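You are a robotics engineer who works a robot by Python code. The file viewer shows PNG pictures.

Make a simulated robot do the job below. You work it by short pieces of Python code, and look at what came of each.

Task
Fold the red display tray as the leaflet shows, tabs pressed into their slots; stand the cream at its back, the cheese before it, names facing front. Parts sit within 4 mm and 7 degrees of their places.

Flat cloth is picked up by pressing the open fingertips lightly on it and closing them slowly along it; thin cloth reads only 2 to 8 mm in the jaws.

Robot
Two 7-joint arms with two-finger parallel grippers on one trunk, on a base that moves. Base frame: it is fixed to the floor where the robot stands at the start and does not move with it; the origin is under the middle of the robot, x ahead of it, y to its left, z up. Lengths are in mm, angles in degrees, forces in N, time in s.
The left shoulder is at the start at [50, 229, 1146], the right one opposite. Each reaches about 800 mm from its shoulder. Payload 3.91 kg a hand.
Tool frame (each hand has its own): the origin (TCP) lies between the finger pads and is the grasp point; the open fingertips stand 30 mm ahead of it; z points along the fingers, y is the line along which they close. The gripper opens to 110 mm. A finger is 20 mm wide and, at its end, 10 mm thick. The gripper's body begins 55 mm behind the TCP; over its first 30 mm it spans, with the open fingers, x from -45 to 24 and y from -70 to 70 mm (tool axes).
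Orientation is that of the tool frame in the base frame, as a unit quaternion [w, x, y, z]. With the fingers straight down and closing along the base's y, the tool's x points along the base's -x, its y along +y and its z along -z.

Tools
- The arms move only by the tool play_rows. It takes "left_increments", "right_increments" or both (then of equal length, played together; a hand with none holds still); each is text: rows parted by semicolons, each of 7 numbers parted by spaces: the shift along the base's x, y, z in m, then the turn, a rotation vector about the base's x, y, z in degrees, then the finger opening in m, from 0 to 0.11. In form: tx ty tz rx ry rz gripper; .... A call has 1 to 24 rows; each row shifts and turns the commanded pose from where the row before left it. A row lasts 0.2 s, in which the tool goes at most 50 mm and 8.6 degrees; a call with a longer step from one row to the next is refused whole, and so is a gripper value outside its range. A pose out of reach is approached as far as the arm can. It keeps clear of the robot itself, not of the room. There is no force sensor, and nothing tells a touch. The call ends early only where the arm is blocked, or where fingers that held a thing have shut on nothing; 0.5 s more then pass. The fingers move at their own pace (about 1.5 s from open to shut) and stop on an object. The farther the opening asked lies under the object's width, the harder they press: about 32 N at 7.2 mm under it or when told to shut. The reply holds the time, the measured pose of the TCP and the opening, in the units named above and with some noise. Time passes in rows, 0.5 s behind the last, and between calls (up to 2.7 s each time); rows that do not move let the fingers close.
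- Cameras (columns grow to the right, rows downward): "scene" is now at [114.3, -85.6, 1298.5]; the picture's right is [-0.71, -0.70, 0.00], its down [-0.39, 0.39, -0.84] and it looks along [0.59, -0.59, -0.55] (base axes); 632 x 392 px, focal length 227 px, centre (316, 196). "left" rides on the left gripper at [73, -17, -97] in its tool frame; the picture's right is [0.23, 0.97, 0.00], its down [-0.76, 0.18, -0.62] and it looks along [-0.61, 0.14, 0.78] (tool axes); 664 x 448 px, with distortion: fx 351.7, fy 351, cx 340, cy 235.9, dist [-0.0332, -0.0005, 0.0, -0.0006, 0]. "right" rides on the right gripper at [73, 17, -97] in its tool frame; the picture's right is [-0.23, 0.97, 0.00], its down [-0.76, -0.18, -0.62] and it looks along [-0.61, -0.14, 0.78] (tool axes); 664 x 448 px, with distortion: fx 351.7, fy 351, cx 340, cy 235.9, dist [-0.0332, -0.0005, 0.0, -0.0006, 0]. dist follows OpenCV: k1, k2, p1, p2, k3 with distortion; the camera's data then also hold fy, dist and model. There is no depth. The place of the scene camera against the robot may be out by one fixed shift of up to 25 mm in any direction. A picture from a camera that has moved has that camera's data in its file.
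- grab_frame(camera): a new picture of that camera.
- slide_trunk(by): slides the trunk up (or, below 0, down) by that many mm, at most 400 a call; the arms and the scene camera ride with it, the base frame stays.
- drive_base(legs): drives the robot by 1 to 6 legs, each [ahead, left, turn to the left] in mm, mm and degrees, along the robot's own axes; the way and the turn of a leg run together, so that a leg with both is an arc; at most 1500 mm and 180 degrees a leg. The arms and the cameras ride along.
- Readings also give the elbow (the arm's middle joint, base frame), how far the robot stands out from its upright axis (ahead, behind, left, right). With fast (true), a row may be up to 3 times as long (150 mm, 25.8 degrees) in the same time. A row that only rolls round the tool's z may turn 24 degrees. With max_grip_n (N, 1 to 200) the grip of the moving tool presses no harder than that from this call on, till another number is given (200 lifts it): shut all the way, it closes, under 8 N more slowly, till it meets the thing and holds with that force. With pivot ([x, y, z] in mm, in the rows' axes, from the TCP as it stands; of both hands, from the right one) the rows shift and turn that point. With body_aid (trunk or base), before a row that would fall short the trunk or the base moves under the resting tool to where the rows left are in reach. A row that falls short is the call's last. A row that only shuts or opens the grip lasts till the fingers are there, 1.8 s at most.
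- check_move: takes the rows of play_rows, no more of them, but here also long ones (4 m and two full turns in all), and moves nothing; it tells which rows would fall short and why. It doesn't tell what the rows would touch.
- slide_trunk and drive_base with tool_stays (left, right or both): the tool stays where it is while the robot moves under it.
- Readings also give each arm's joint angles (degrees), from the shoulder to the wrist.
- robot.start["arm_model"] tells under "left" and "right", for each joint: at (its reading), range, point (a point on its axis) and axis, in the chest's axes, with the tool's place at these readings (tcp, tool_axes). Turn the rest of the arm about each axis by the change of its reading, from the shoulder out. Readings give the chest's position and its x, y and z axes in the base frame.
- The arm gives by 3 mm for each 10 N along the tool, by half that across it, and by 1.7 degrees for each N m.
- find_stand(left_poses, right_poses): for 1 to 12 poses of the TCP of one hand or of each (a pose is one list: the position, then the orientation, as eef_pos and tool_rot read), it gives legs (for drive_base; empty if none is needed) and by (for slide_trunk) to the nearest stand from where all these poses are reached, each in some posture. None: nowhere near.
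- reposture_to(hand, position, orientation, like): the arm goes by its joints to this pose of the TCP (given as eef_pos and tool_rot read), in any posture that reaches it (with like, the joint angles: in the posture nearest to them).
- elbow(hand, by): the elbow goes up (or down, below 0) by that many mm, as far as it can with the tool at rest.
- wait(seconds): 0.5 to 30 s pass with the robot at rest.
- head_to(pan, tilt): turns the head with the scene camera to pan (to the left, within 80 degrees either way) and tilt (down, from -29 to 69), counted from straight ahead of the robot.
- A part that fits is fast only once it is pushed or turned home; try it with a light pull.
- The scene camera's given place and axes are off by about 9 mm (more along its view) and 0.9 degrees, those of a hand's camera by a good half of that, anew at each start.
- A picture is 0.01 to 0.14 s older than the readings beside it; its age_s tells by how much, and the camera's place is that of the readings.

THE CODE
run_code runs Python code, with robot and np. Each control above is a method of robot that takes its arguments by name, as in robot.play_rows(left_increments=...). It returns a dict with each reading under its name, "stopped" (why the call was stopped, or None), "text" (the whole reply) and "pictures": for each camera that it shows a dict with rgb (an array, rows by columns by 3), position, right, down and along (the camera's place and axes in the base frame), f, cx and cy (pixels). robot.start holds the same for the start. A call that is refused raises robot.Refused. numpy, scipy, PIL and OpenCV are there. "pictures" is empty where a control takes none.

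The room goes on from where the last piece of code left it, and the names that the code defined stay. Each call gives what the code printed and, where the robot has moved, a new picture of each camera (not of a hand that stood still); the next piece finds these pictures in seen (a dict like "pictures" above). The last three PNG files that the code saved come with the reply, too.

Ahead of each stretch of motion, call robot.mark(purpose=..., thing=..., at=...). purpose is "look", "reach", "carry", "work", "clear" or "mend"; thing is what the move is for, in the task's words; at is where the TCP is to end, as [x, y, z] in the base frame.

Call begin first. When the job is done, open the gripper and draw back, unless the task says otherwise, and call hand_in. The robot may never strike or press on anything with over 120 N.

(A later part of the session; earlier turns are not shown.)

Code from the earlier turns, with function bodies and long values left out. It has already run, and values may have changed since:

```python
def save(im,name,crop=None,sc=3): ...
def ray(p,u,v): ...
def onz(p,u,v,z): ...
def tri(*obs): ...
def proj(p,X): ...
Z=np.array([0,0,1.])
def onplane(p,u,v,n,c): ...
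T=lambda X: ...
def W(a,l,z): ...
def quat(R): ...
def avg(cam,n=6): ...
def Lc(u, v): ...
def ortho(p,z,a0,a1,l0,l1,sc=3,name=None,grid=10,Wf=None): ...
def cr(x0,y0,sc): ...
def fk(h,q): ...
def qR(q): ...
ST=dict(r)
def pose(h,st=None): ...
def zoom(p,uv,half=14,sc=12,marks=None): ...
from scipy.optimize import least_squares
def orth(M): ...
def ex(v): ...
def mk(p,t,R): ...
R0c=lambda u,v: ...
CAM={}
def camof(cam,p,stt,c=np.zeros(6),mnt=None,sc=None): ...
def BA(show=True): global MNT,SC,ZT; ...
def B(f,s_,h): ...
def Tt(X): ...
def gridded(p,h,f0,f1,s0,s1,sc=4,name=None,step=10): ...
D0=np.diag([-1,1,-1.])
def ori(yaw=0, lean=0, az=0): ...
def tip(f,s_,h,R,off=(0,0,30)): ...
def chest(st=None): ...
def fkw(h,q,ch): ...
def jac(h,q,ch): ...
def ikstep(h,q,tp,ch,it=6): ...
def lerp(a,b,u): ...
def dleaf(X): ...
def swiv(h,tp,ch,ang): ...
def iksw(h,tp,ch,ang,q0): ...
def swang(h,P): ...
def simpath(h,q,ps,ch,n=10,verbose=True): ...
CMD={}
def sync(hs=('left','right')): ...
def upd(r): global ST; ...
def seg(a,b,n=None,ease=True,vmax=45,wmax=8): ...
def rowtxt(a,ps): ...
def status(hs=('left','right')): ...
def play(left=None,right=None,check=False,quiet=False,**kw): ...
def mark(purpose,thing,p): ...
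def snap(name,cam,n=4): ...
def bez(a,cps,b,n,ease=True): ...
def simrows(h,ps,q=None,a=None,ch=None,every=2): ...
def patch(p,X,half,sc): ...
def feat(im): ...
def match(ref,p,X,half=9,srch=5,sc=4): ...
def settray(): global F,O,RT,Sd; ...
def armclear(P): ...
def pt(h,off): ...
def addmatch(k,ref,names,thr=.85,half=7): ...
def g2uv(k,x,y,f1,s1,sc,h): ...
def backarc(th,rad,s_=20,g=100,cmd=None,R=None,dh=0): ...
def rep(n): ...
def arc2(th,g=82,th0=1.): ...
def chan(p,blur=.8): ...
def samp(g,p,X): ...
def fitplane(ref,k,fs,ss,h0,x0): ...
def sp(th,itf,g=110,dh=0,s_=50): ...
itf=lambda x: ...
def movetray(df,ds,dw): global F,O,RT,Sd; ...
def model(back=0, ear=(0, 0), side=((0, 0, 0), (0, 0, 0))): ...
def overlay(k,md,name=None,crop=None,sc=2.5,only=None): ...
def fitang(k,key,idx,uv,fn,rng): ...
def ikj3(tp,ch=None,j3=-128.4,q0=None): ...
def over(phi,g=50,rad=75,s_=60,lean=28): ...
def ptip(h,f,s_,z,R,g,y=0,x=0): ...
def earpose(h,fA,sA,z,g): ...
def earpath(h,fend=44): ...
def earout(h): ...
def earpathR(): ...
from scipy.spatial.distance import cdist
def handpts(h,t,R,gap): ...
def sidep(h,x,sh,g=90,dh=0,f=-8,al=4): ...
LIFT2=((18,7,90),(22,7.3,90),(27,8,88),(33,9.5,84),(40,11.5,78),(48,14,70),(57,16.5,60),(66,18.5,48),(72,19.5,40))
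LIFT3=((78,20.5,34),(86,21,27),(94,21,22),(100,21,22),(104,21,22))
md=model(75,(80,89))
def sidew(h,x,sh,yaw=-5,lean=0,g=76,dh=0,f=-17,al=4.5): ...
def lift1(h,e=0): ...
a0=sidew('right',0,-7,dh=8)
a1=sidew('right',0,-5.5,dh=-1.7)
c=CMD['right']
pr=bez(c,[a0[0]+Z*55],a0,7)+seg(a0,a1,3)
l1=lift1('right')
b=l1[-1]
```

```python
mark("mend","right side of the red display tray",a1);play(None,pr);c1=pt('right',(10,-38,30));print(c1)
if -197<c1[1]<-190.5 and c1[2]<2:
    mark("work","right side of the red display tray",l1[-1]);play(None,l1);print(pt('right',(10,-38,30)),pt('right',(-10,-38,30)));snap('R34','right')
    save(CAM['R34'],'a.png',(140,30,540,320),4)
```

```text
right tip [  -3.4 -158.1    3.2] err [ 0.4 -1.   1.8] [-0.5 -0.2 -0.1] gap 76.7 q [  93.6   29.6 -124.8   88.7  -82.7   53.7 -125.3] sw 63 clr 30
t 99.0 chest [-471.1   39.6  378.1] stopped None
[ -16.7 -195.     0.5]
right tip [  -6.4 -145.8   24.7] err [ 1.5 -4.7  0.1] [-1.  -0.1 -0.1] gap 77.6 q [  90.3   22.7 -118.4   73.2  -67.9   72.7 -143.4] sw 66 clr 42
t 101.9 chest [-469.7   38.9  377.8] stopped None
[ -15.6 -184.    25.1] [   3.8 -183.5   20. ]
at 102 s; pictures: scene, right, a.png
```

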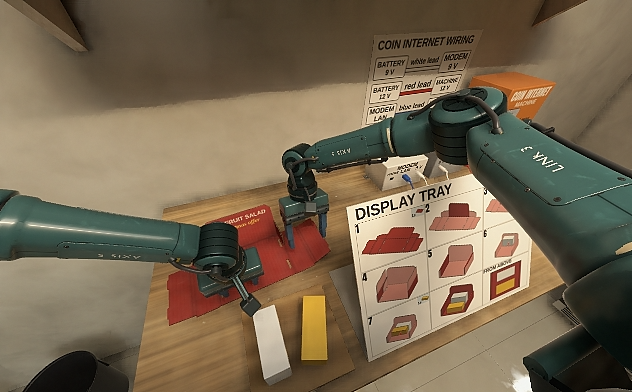

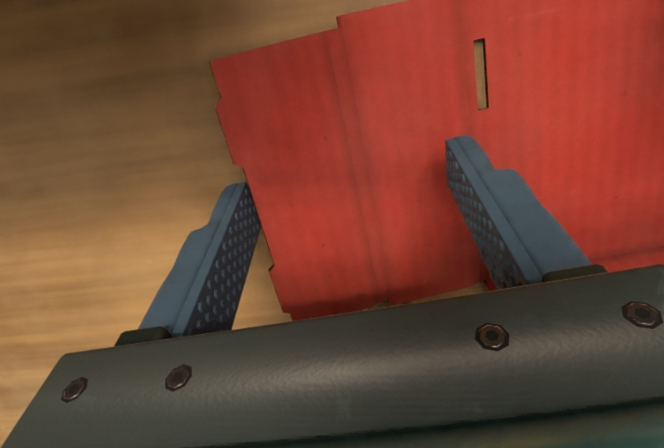

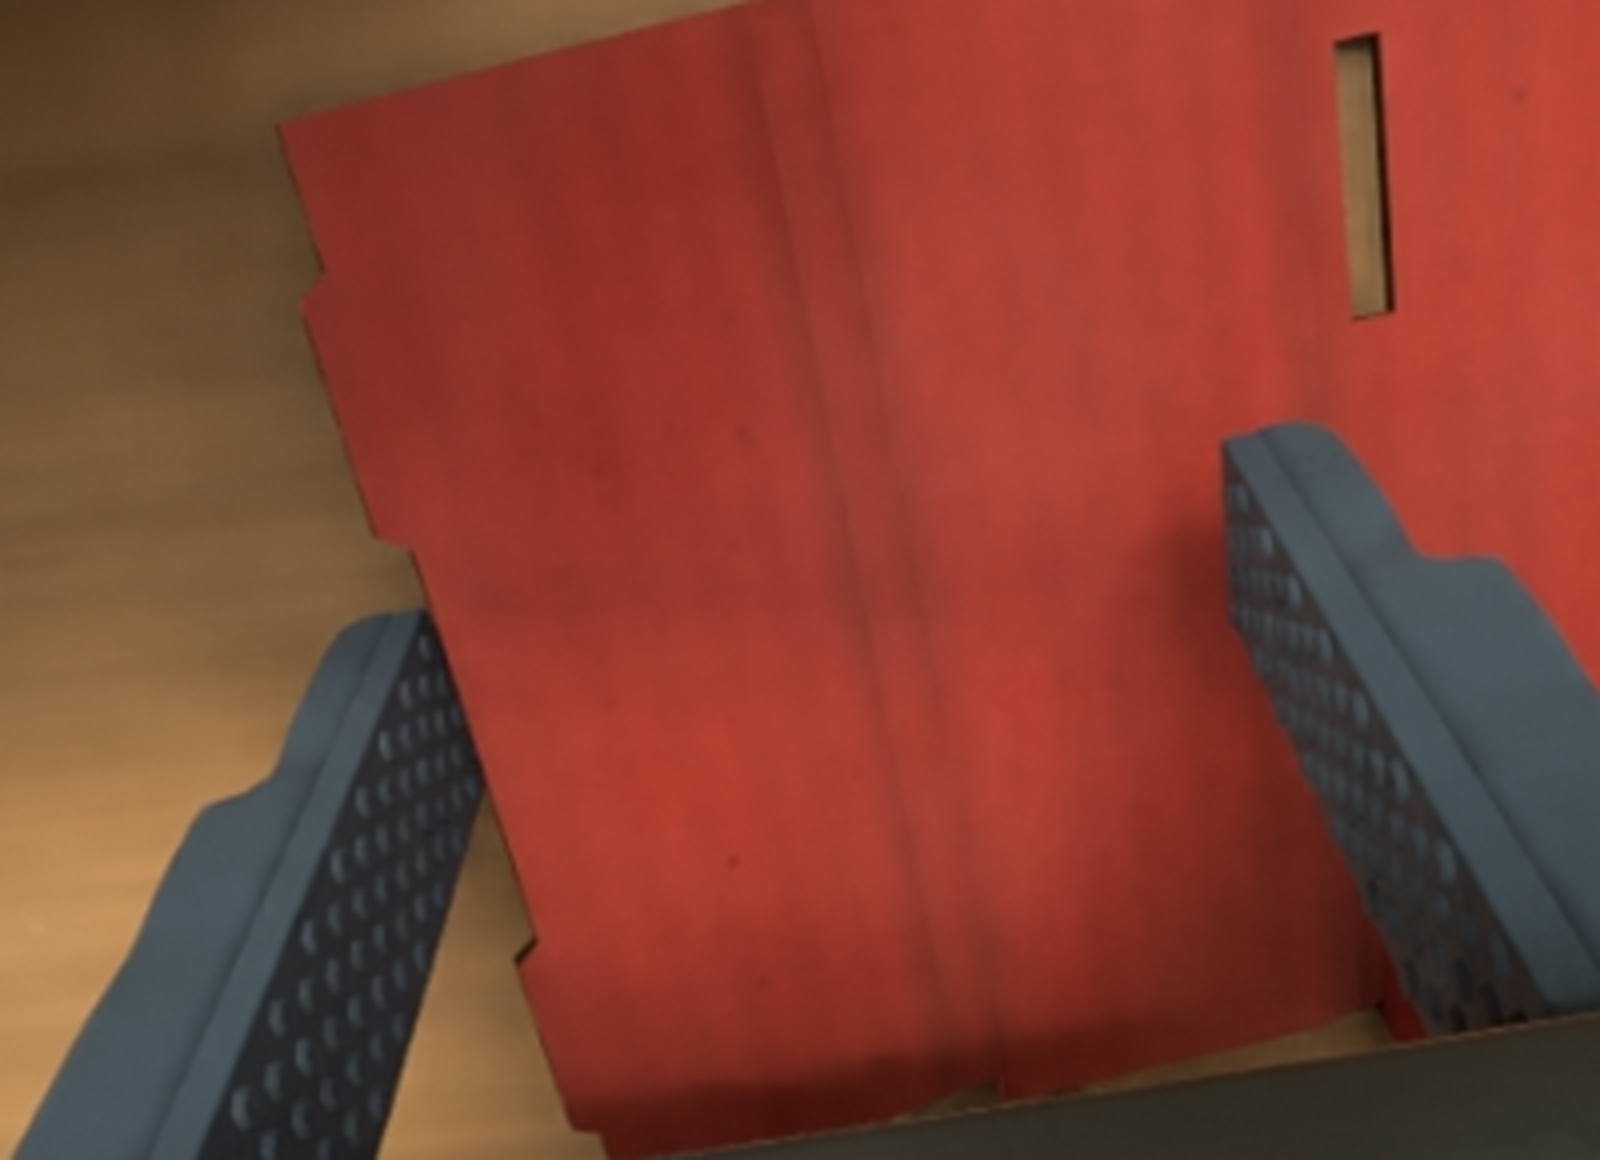

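```python
def fitside(i,obs,x0,free=False):
    def md(x):
        sd=[(0,0,0),(0,0,0)];sd[i]=(x[0],x[1],x[2]);return model(75,(80,89),sd)
    def f(x):
        m=md(x);return np.r_[np.concatenate([proj(CAM[k],O+RT@(m[key][j]+[x[3],x[4],0]))[0]-uv for k,key,j,uv in obs]),(x[1]-x[2])/(30 if free else 5),x[3]/1.5,x[4]/1.5]
    o=least_squares(f,list(x0)+[0,0]);print('angles',o.x,'res',np.abs(o.fun[:-3]).max().round(1),'edge',md(o.x)['side%d2'%i][5]+[o.x[3],o.x[4],0]);return o.x
c_=cr(140,30,4)
fitside(1,[('R34','side12',j,c_(*uv)) for j,uv in((10,(279,124)),(9,(323,273)),(8,(302,308)),(7,(376,537)),(6,(413,549)),(5,(536,942)),(4,(519,965)),(3,(570,1126)),(2,(603,1133)))]+[('R34','side10',2,(337,17)),('R34','slot11',3,c_(1334,42)),('R34','slot11',0,c_(1353,319))],(2,14,14));
```

```text
angles [ 4.6 10.   9.6  0.8 -0.2] res 1.0 edge [  22.8 -184.3   26.8]
at 102 s; pictures: none, as the robot has not moved
```

```python
LIFT2=((17,6.8),(20,7.9),(24,9.5),(29,11.7),(34,14),(39,16.2),(44,18),(47,19))
pr=[sidew('right',x,sh,2,15) for x,sh in LIFT2]
mark("work","right side of the red display tray",pr[-1]);play(None,pr);print(pt('right',(10,-38,30)),pt('right',(-10,-38,30)));snap('R35','right');snap('S35','scene')
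md=model(75,(80,89),((0,0,0),(22,25,25)))
overlay('R35',md,'a.png',(100,0,600,330),3);overlay('S35',md,'b.png',(220,170,360,310),8);
```

```text
right tip [  -6.4 -106.6   60.4] err [ 1.5 -0.8  1.4] [-0.2 -0.2 -0.3] gap 76.8 q [  93.9   19.3 -117.2   74.8  -64.9   74.4 -139.4] sw 67 clr 61
t 104.0 chest [-469.7   39.3  377.5] stopped None
[ -15.7 -144.8   60.3] [   3.6 -144.2   55.2]
at 104 s; pictures: scene, right, a.png, b.png
```

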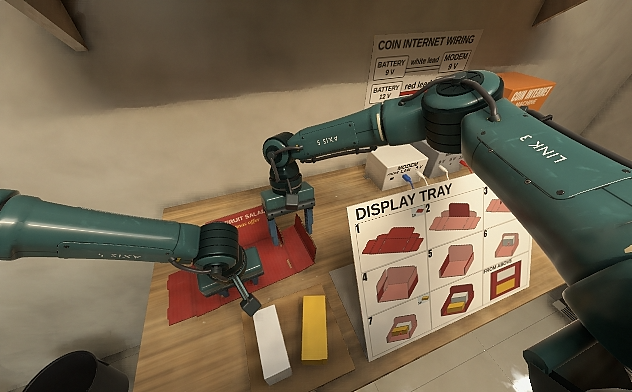

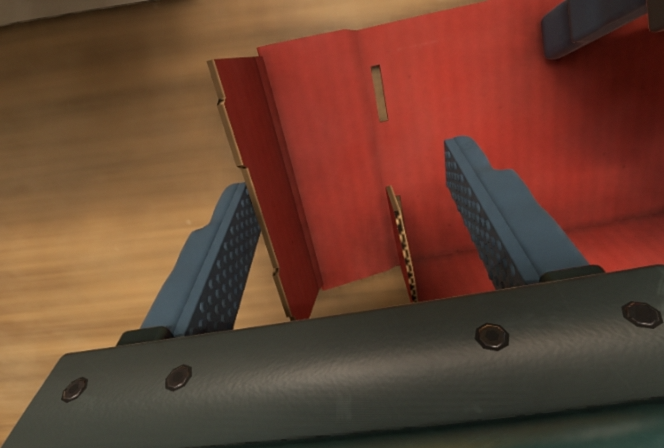

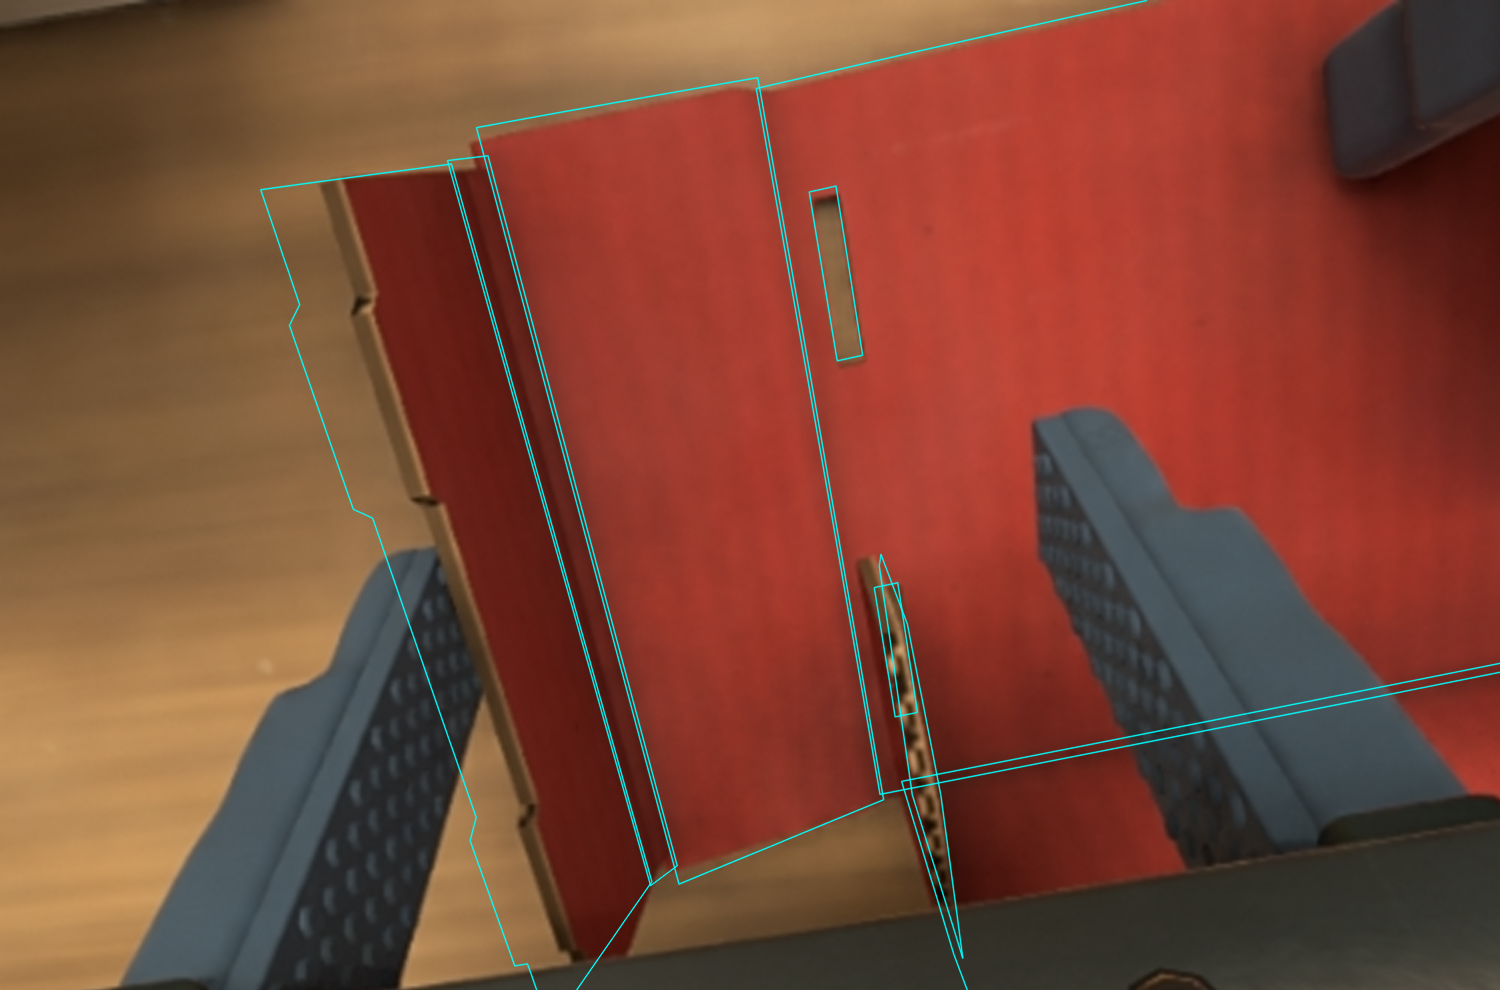

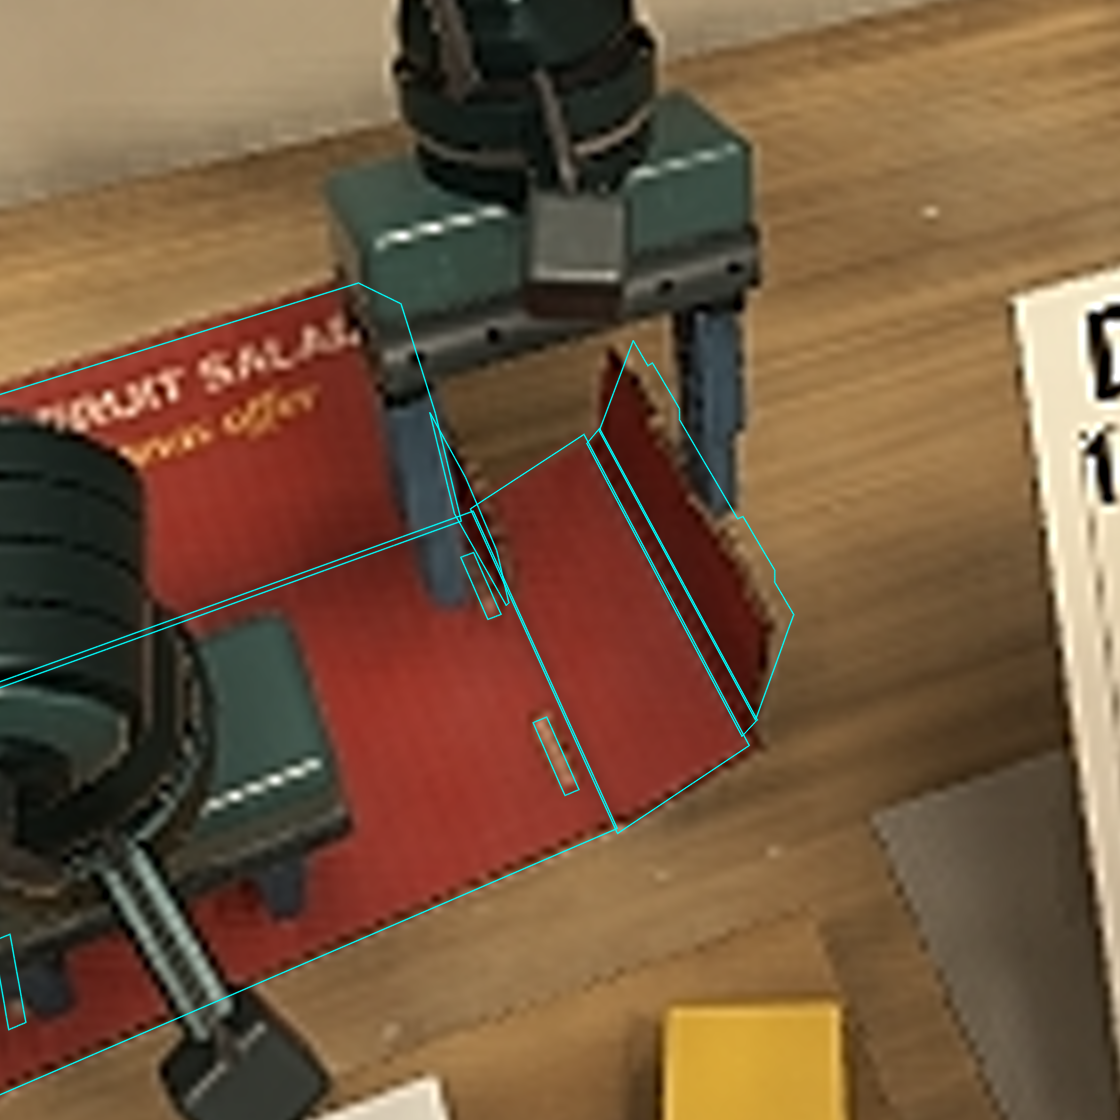

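```python
LIFT3=((50,19.5,74),(56,20,66),(63,20,56),(71,20,46),(79,20,36),(87,20,28),(94,20,24),(100,20,24),(103,20,24))
pr=[sidew('right',x,sh,2,15,g) for x,sh,g in LIFT3]
print([round(cdist(handpts('left',*CMD['left']),handpts('right',*b)).min()) for b in pr])
mark("work","right side of the red display tray",pr[-1]);play(None,pr);print(pt('right',(10,-12,30)),pt('right',(-10,-12,30)));snap('R36','right');snap('S36','scene');snap('L36','left')
md=model(75,(80,89),((0,0,0),(78,27,27)))
overlay('R36',md,'a.png',(100,0,600,330),3);overlay('S36',md,'b.png',(220,170,360,310),8);overlay('L36',md,'c.png',(0,0,300,330),3);
```

```text
[36, 37, 37, 36, 35, 34, 29, 21, 18]
right tip [ -6.1 -60.2  76.1] err [ 1.4 -0.9  0.5] [-0.4 -0.4 -0.2] gap 24.0 q [  94.5   13.6 -115.    72.8  -63.8   75.9 -135.2] sw 68 clr 65
t 106.0 chest [-469.6   39.5  377.5] stopped None
[-15.6 -72.4  77.8] [  3.7 -71.9  72.8]
at 106 s; pictures: scene, right, a.png, b.png, c.png
```

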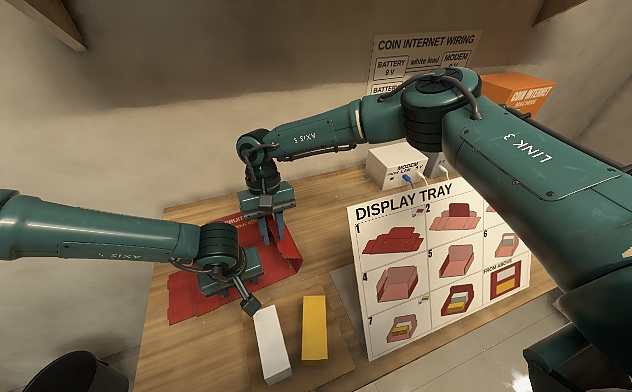

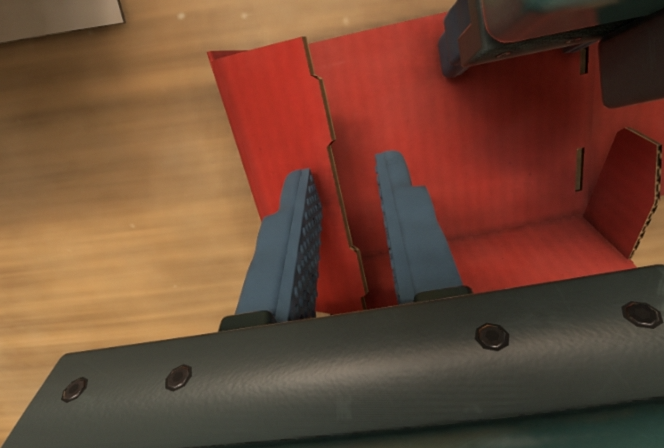

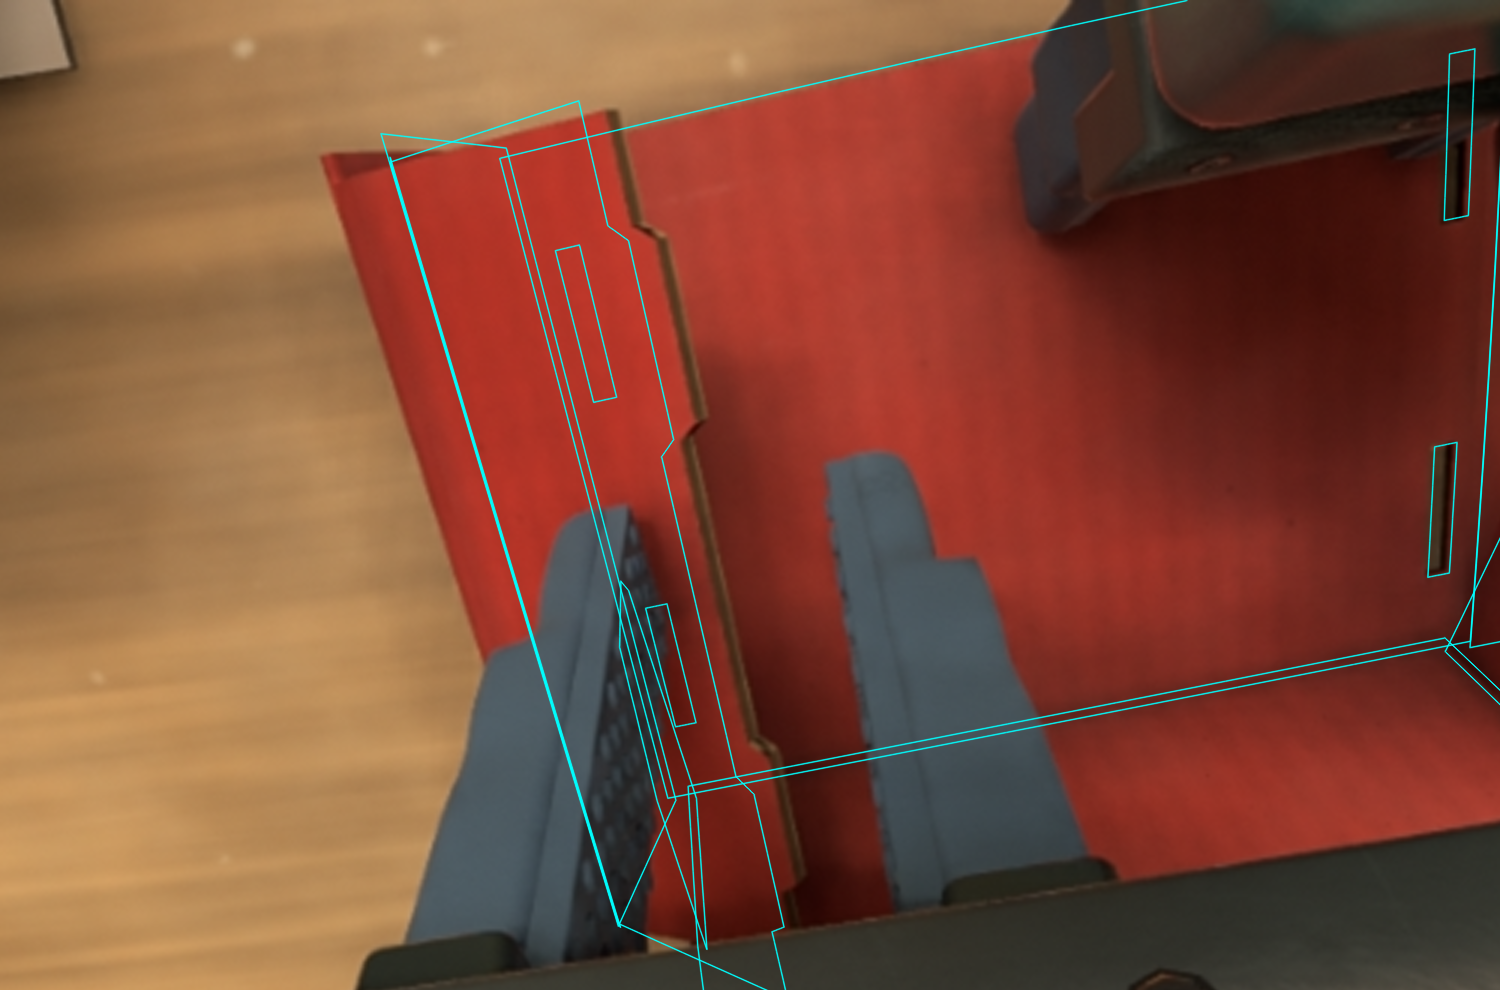

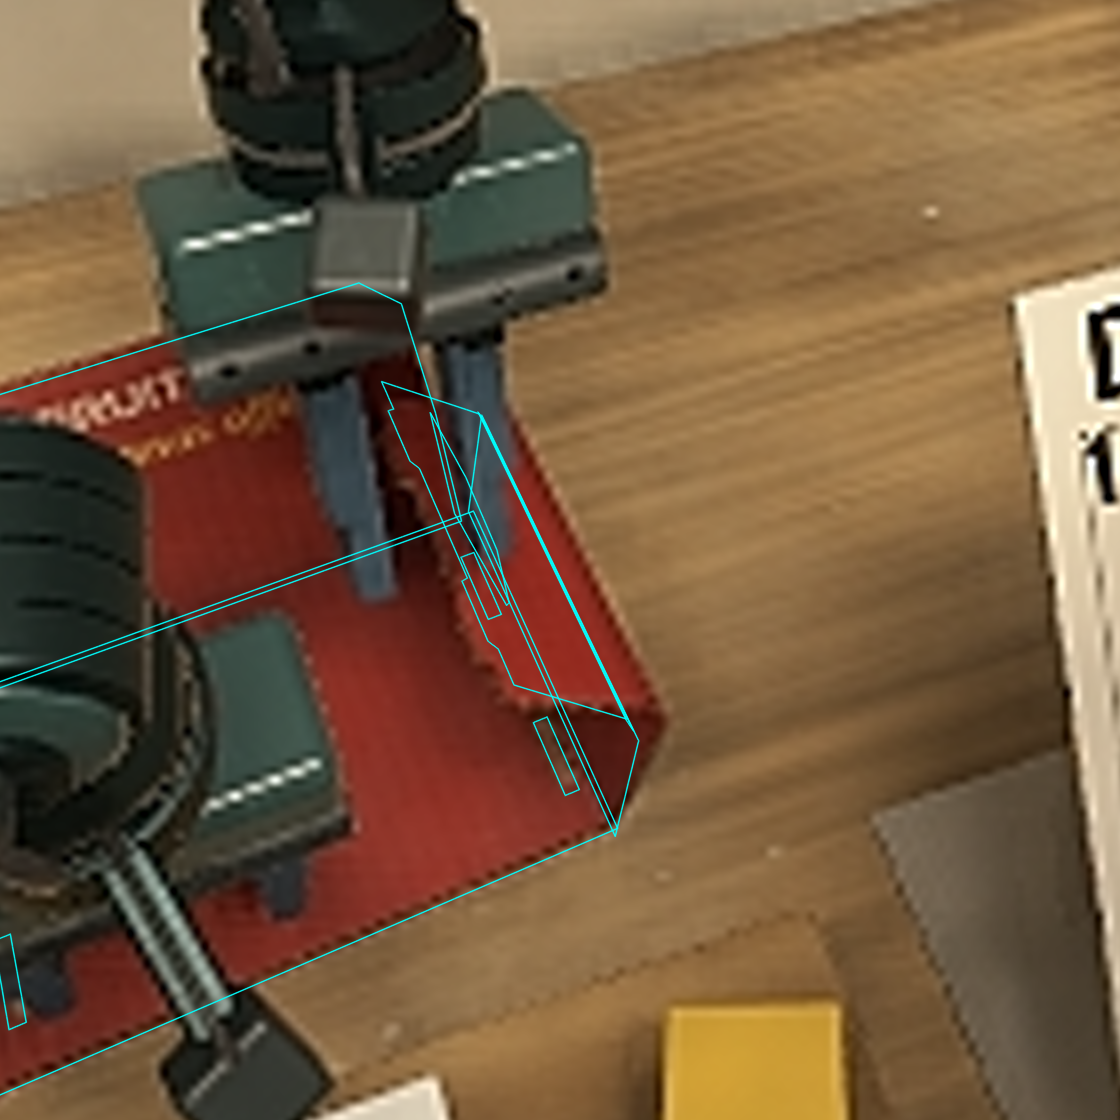

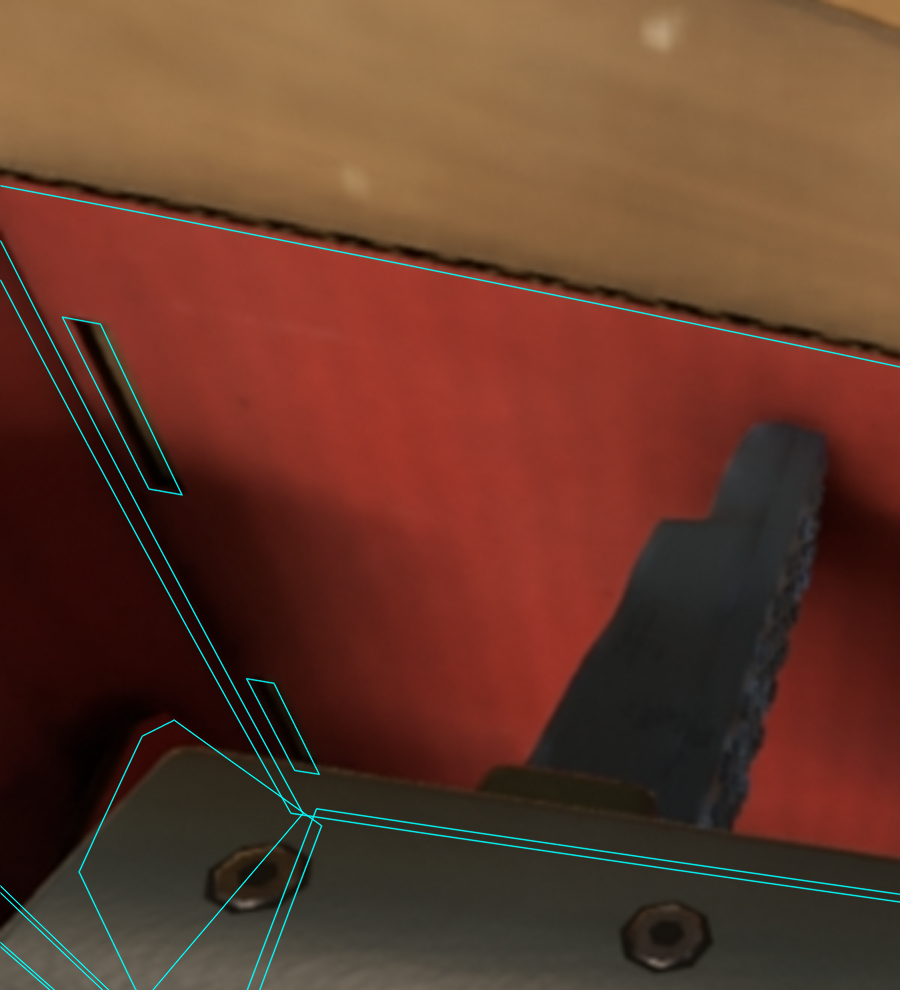

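```python
pr=[sidew('right',x,sh,2,15,g) for x,sh,g in((105,17,20),(108,14,20),(110,13,20))]
mark("work","right side of the red display tray",pr[-1]);play(None,pr);snap('R37','right')
REL=((106,13,24),(96,14,34),(83,15,46),(69,16,58),(55,16,70),(42,15,76),(31,11,76),(23,5,76),(19,-1,76))
pr=[sidew('right',x,sh,2,l,g) for (x,sh,g),l in zip(REL,np.linspace(15,5,9))]
print([ikj3(p,j3=-114)[2] for p in pr])
mark("clear","right side of the red display tray",pr[-1]);play(None,pr);snap('R38','right');snap('S38','scene')
overlay('R37',model(75,(80,89),((0,0,0),(86,27,27))),'a.png',(100,0,600,330),2.5)
md=model(75,(80,89),((0,0,0),(33,2,2)))
overlay('R38',md,'b.png',(100,0,600,330),3);overlay('S38',md,'c.png',(220,170,360,310),8);
```

```text
right tip [ -6.  -49.7  78.9] err [ 1.5 -0.  -0.4] [-0.3  0.1 -0.1] gap 20.7 q [  94.3   12.1 -114.4   71.6  -63.3   76.6 -134.8] sw 68 clr 64
t 107.1 chest [-469.7   39.3  377.5] stopped None
[65, 69, 70, 68, 64, 58, 51, 44, 39]
right tip [  -6.8 -147.9   36.8] err [ 1.3 -2.1  1.9] [ 0.1  0.2 -0.1] gap 75.5 q [  95.1   28.7 -120.6   86.5  -75.2   62.6 -136.1] sw 66 clr 50
t 109.3 chest [-469.5   40.3  376. ] stopped None
at 109 s; pictures: scene, right, a.png, b.png, c.png
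```

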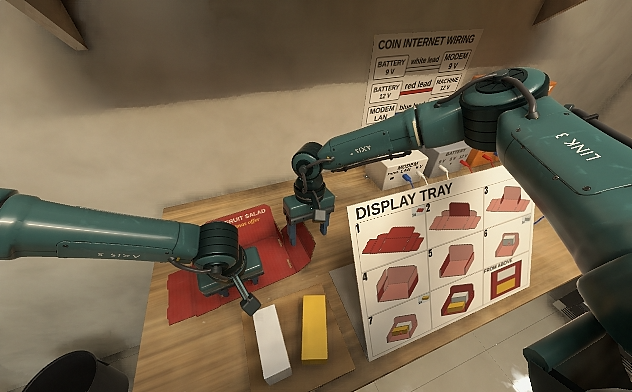

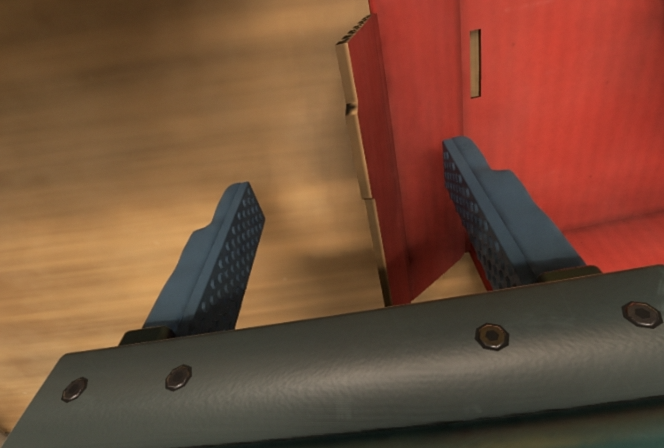

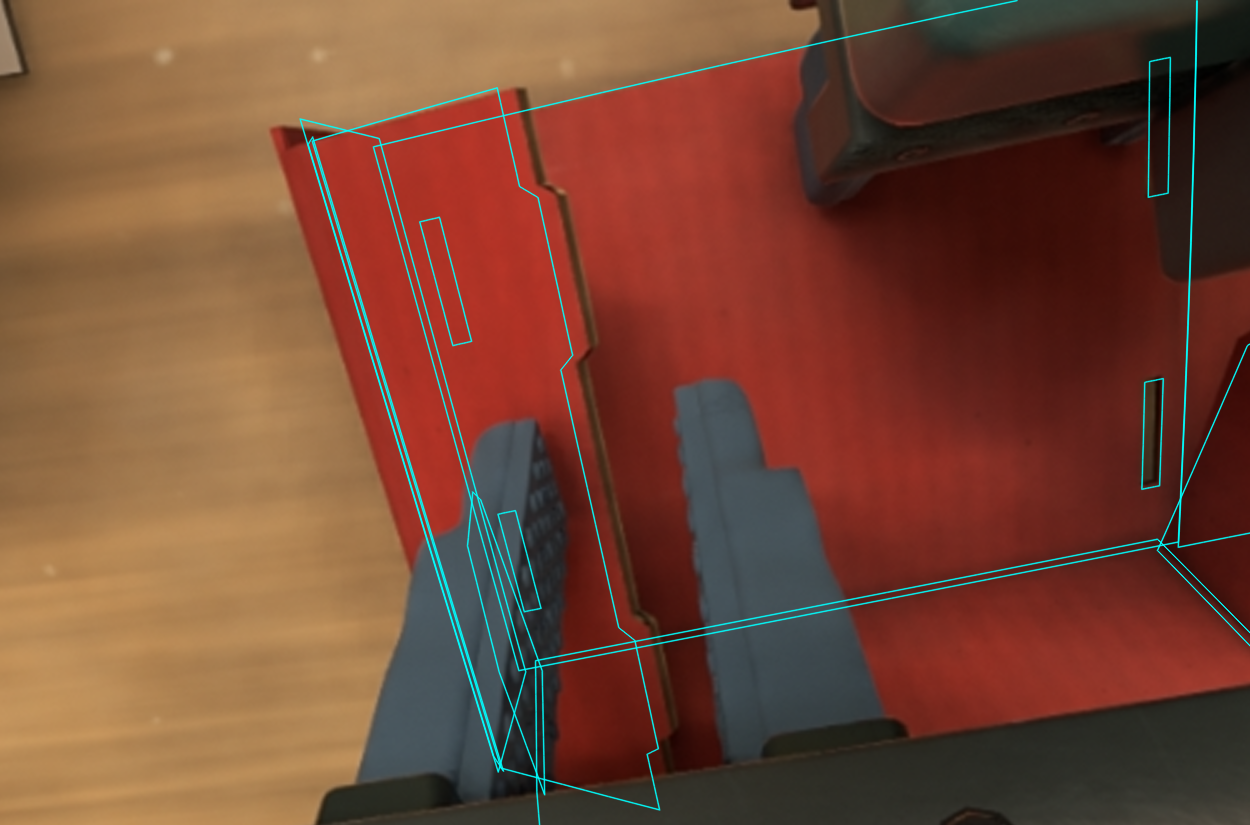

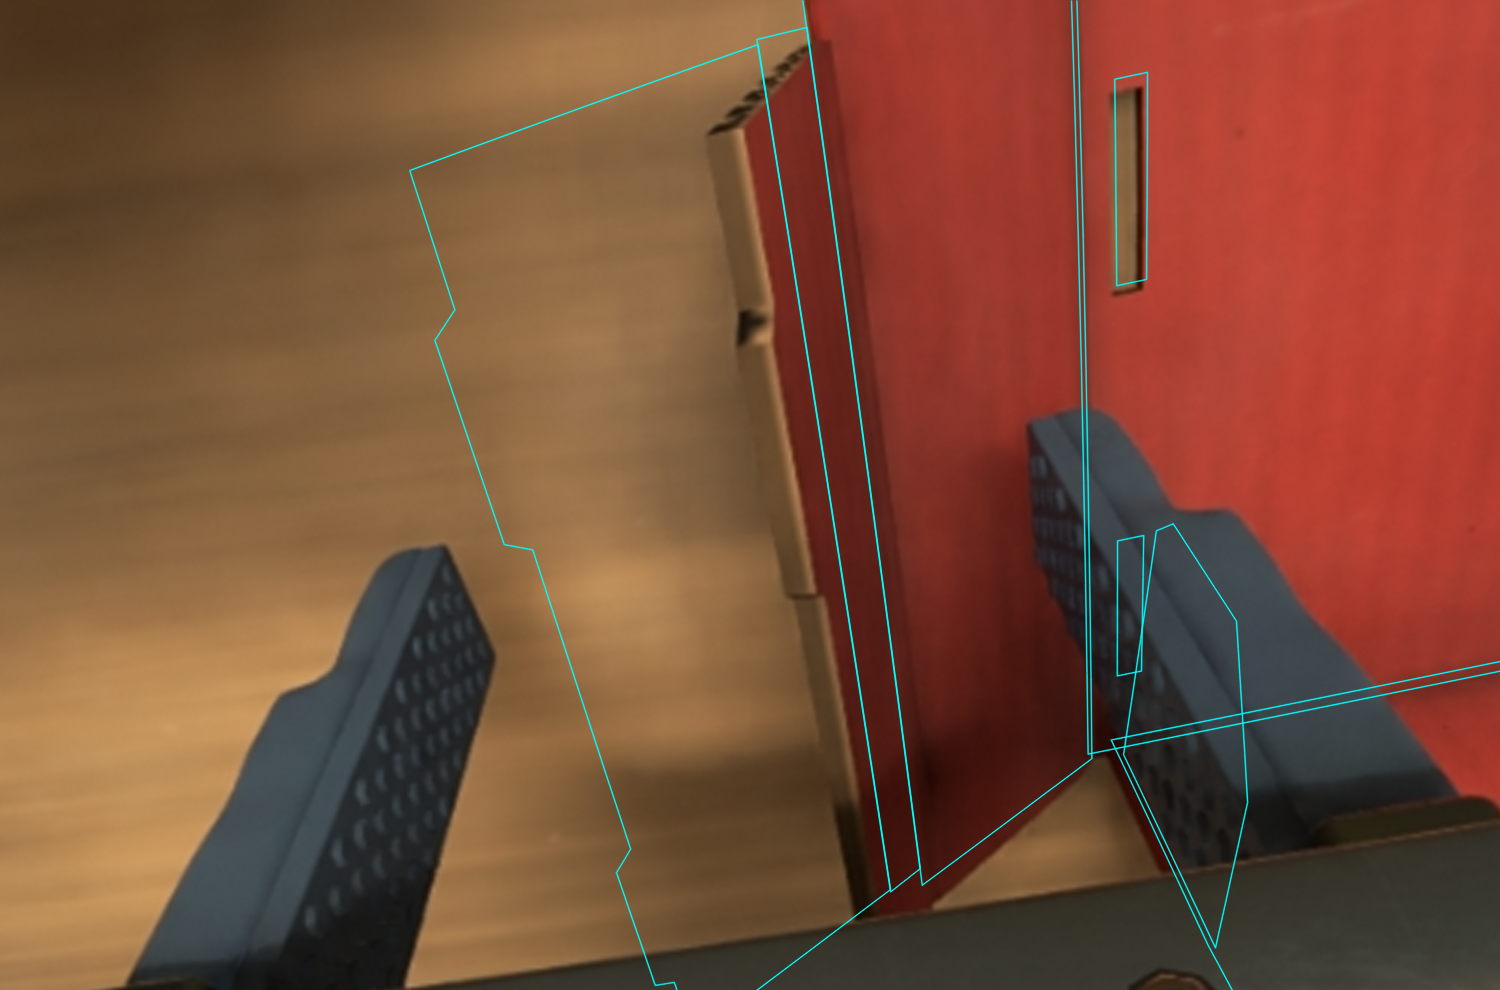

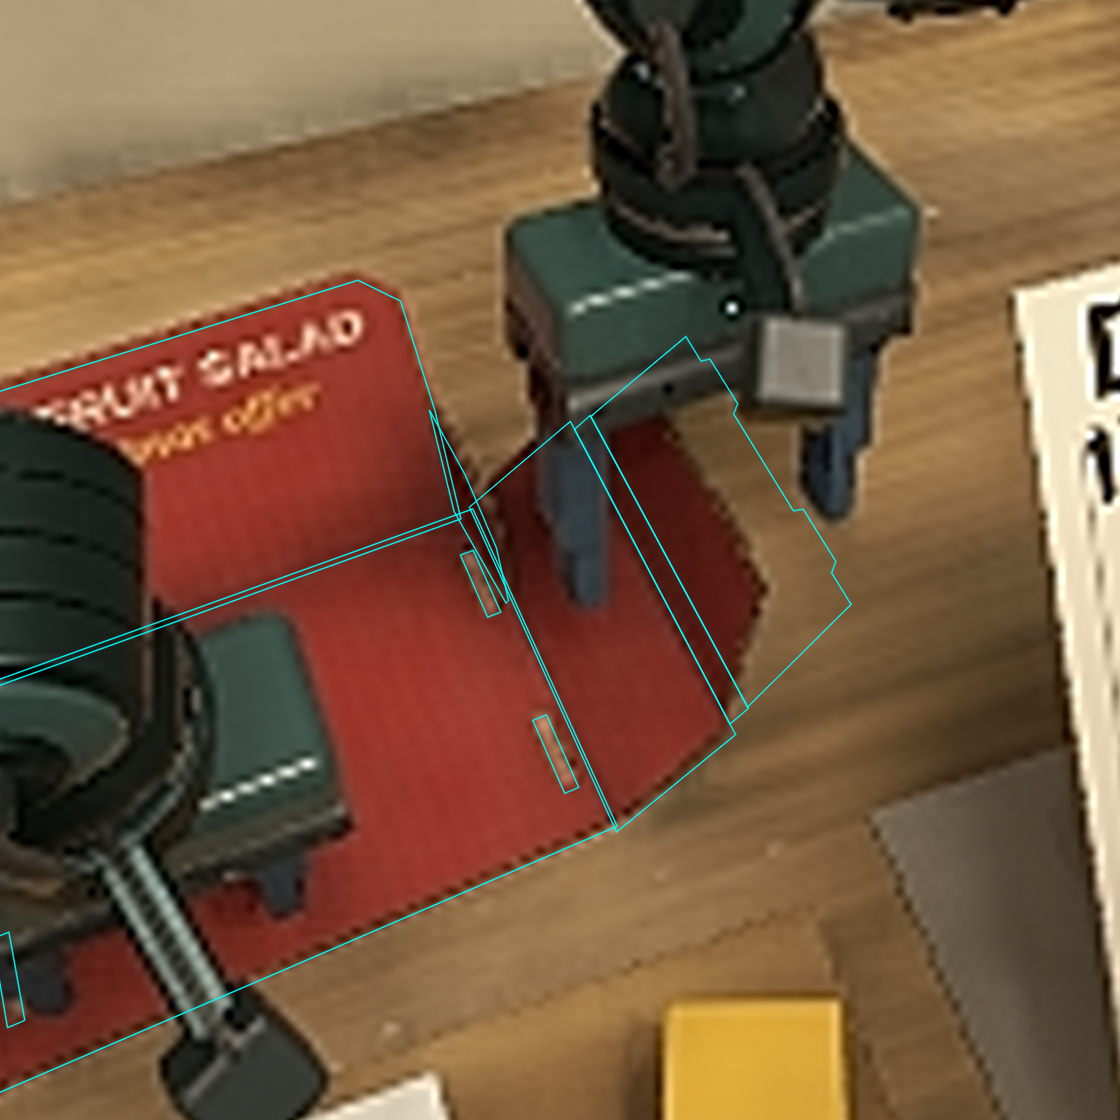

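```python
c_=cr(100,0,3)
XR=fitside(1,[('R38','side12',j,c_(*uv)) for j,uv in((10,(743,126)),(9,(773,305)),(11,(830,40)))]+[('R38','slot11',3,c_(1111,93)),('R38','slot11',0,c_(1113,296))],(36,18,18))
def elbowup(sw):
    q,c=iksw('right',CMD['right'],chest(),sw,ST['right_joint angles']);by=fkw('right',q,chest())[2][3][2]-fkw('right',ST['right_joint angles'],chest())[2][3][2]
    upd(robot.elbow(hand='right',by=float(by)));status(('right',))
RRh=ori(0,4,0);Rh=ptip('right',-42,-47,-2,RRh,44);Rh0=ptip('right',-42,-47,11,RRh,44)
mark("reach","floor of the red display tray",Rh);elbowup(50)
c=CMD['right'];up=ptip('right',-10,-146,92,ori(0,4,0),70);ov=ptip('right',-34,-62,80,RRh,44)
pr=bez(c,[B(-8,-156,150),B(-15,-135,165),B(-42,-40,150)],Rh0,13)+seg(Rh0,Rh,3)
pr=[(p[0],p[1],76 if i<4 else 44) for i,p in enumerate(pr)]
for p in pr: print(Tt(p[0]+p[1]@[0,-p[2]/2,30]),Tt(p[0]+p[1]@[0,p[2]/2,30]),ikj3(p,j3=-126)[2:])
a0=sidew('left',0,-7,dh=9);a1=sidew('left',0,-5.5,dh=-1.7)
c=CMD['left'];pl=[(c[0]+Z*9,c[1],c[2])];pl+=bez(pl[0],[B(-45,55,62),B(-40,150,58)],a0,9)+seg(a0,a1,3)
pl=[(p[0],p[1],54 if i<2 else 76) for i,p in enumerate(pl)]
print([round(cdist(handpts('left',*a),handpts('right',*b)).min()) for a,b in zip(pl+[pl[-1]]*15,pr)])
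print(play(pl,pr,check=True))
```

```text
angles [42.3 15.3 15.1  1.2 -0.5] res 1.4 edge [  23.2 -141.3   82.4]
right tip [  -6.5 -147.6   37.1] err [ 1.6 -1.8  2.2] [ 0.1  0.2 -0.1] gap 75.5 q [ 104.3   21.9 -136.5   86.4  -61.    52.2 -141. ] sw 49 clr 69
t 110.2 chest [-469.5   40.3  377.5] stopped None
[  -7.3 -184.4   39.4] [  -9.4 -108.6   45.2] (61, 70)
[  -8.  -185.3   55.6] [ -10.  -109.5   60.9] (70, 62)
[  -9.7 -184.2   77. ] [ -11.4 -108.3   81.8] (82, 50)
[ -12.9 -177.7   97.1] [ -14.4 -101.8  101.4] (93, 41)
[ -18.6 -146.3  110.9] [ -19.4 -102.3  113. ] (100, 43)
[ -24.9 -126.4  111.7] [-25.6 -82.4 113.6] (98, 54)
[ -30.5 -107.7  104.1] [-31.1 -63.7 105.7] (91, 69)
[-35.2 -91.9  90.9] [-35.6 -48.   92.2] (83, 84)
[-38.6 -80.1  74. ] [-39.  -36.1  74.9] (73, 98)
[-40.8 -72.3  54.5] [-41.1 -28.3  55.1] (61, 108)
[-41.9 -68.6  33.8] [-42.1 -24.6  34.1] (49, 115)
[-42.1 -68.1  17.9] [-42.1 -24.1  18. ] (40, 119)
[-42.  -68.4  10.5] [-42.  -24.4  10.5] (36, 120)
[-42.  -68.4   6.2] [-42.  -24.4   6.2] (34, 121)
[-42.  -68.4   1.8] [-42.  -24.4   1.8] (32, 122)
[-42.  -68.4  -2.5] [-42.  -24.4  -2.5] (30, 123)
[75, 79, 91, 105, 112, 112, 110, 109, 104, 98, 92, 89, 88, 88, 88, 88]
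every row is in reach
at 110 s; pictures: scene
```

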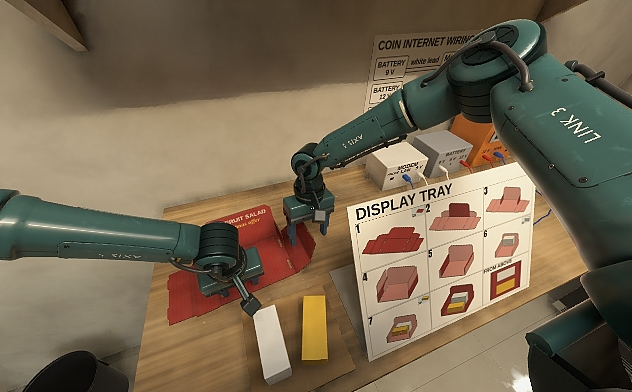

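```python
mark("reach","left side of the red display tray",a1);play(pl,pr);print(pt('left',(10,38,30)),pt('left',(-10,38,30)),pt('left',(-10,-38,30)));snap('L39','left');snap('R39','right')
gridded(CAM['L39'],3,-80,70,50,230,7,'a.png');overlay('R39',model(75,(80,89),((0,0,0),(42,15,15))),'b.png',(0,0,664,330));
```

```text
left tip [ -3.1 158.2   3.4] err [-1.1  1.7  3.9] [ 0.2 -0.  -0. ] gap 76.3 q [  93.5   35.3 -123.9   97.9  -90.    54.  -108. ] sw 65 clr 323
right tip [-40.4 -47.8   4.5] err [ 1.6 -1.4  7. ] [ 0.2 -0.6 -0. ] gap 43.5 q [  95.9   10.6 -127.4   88.   -77.5   55.5 -115.3] sw 58 clr 34
t 113.7 chest [-469.5   40.3  375.5] stopped None
[-16.3 195.1   0.5] [  3.6 196.8   0.5] [ 10.2 121.3   6.2]
at 114 s; pictures: scene, right, left, a.png, b.png
```

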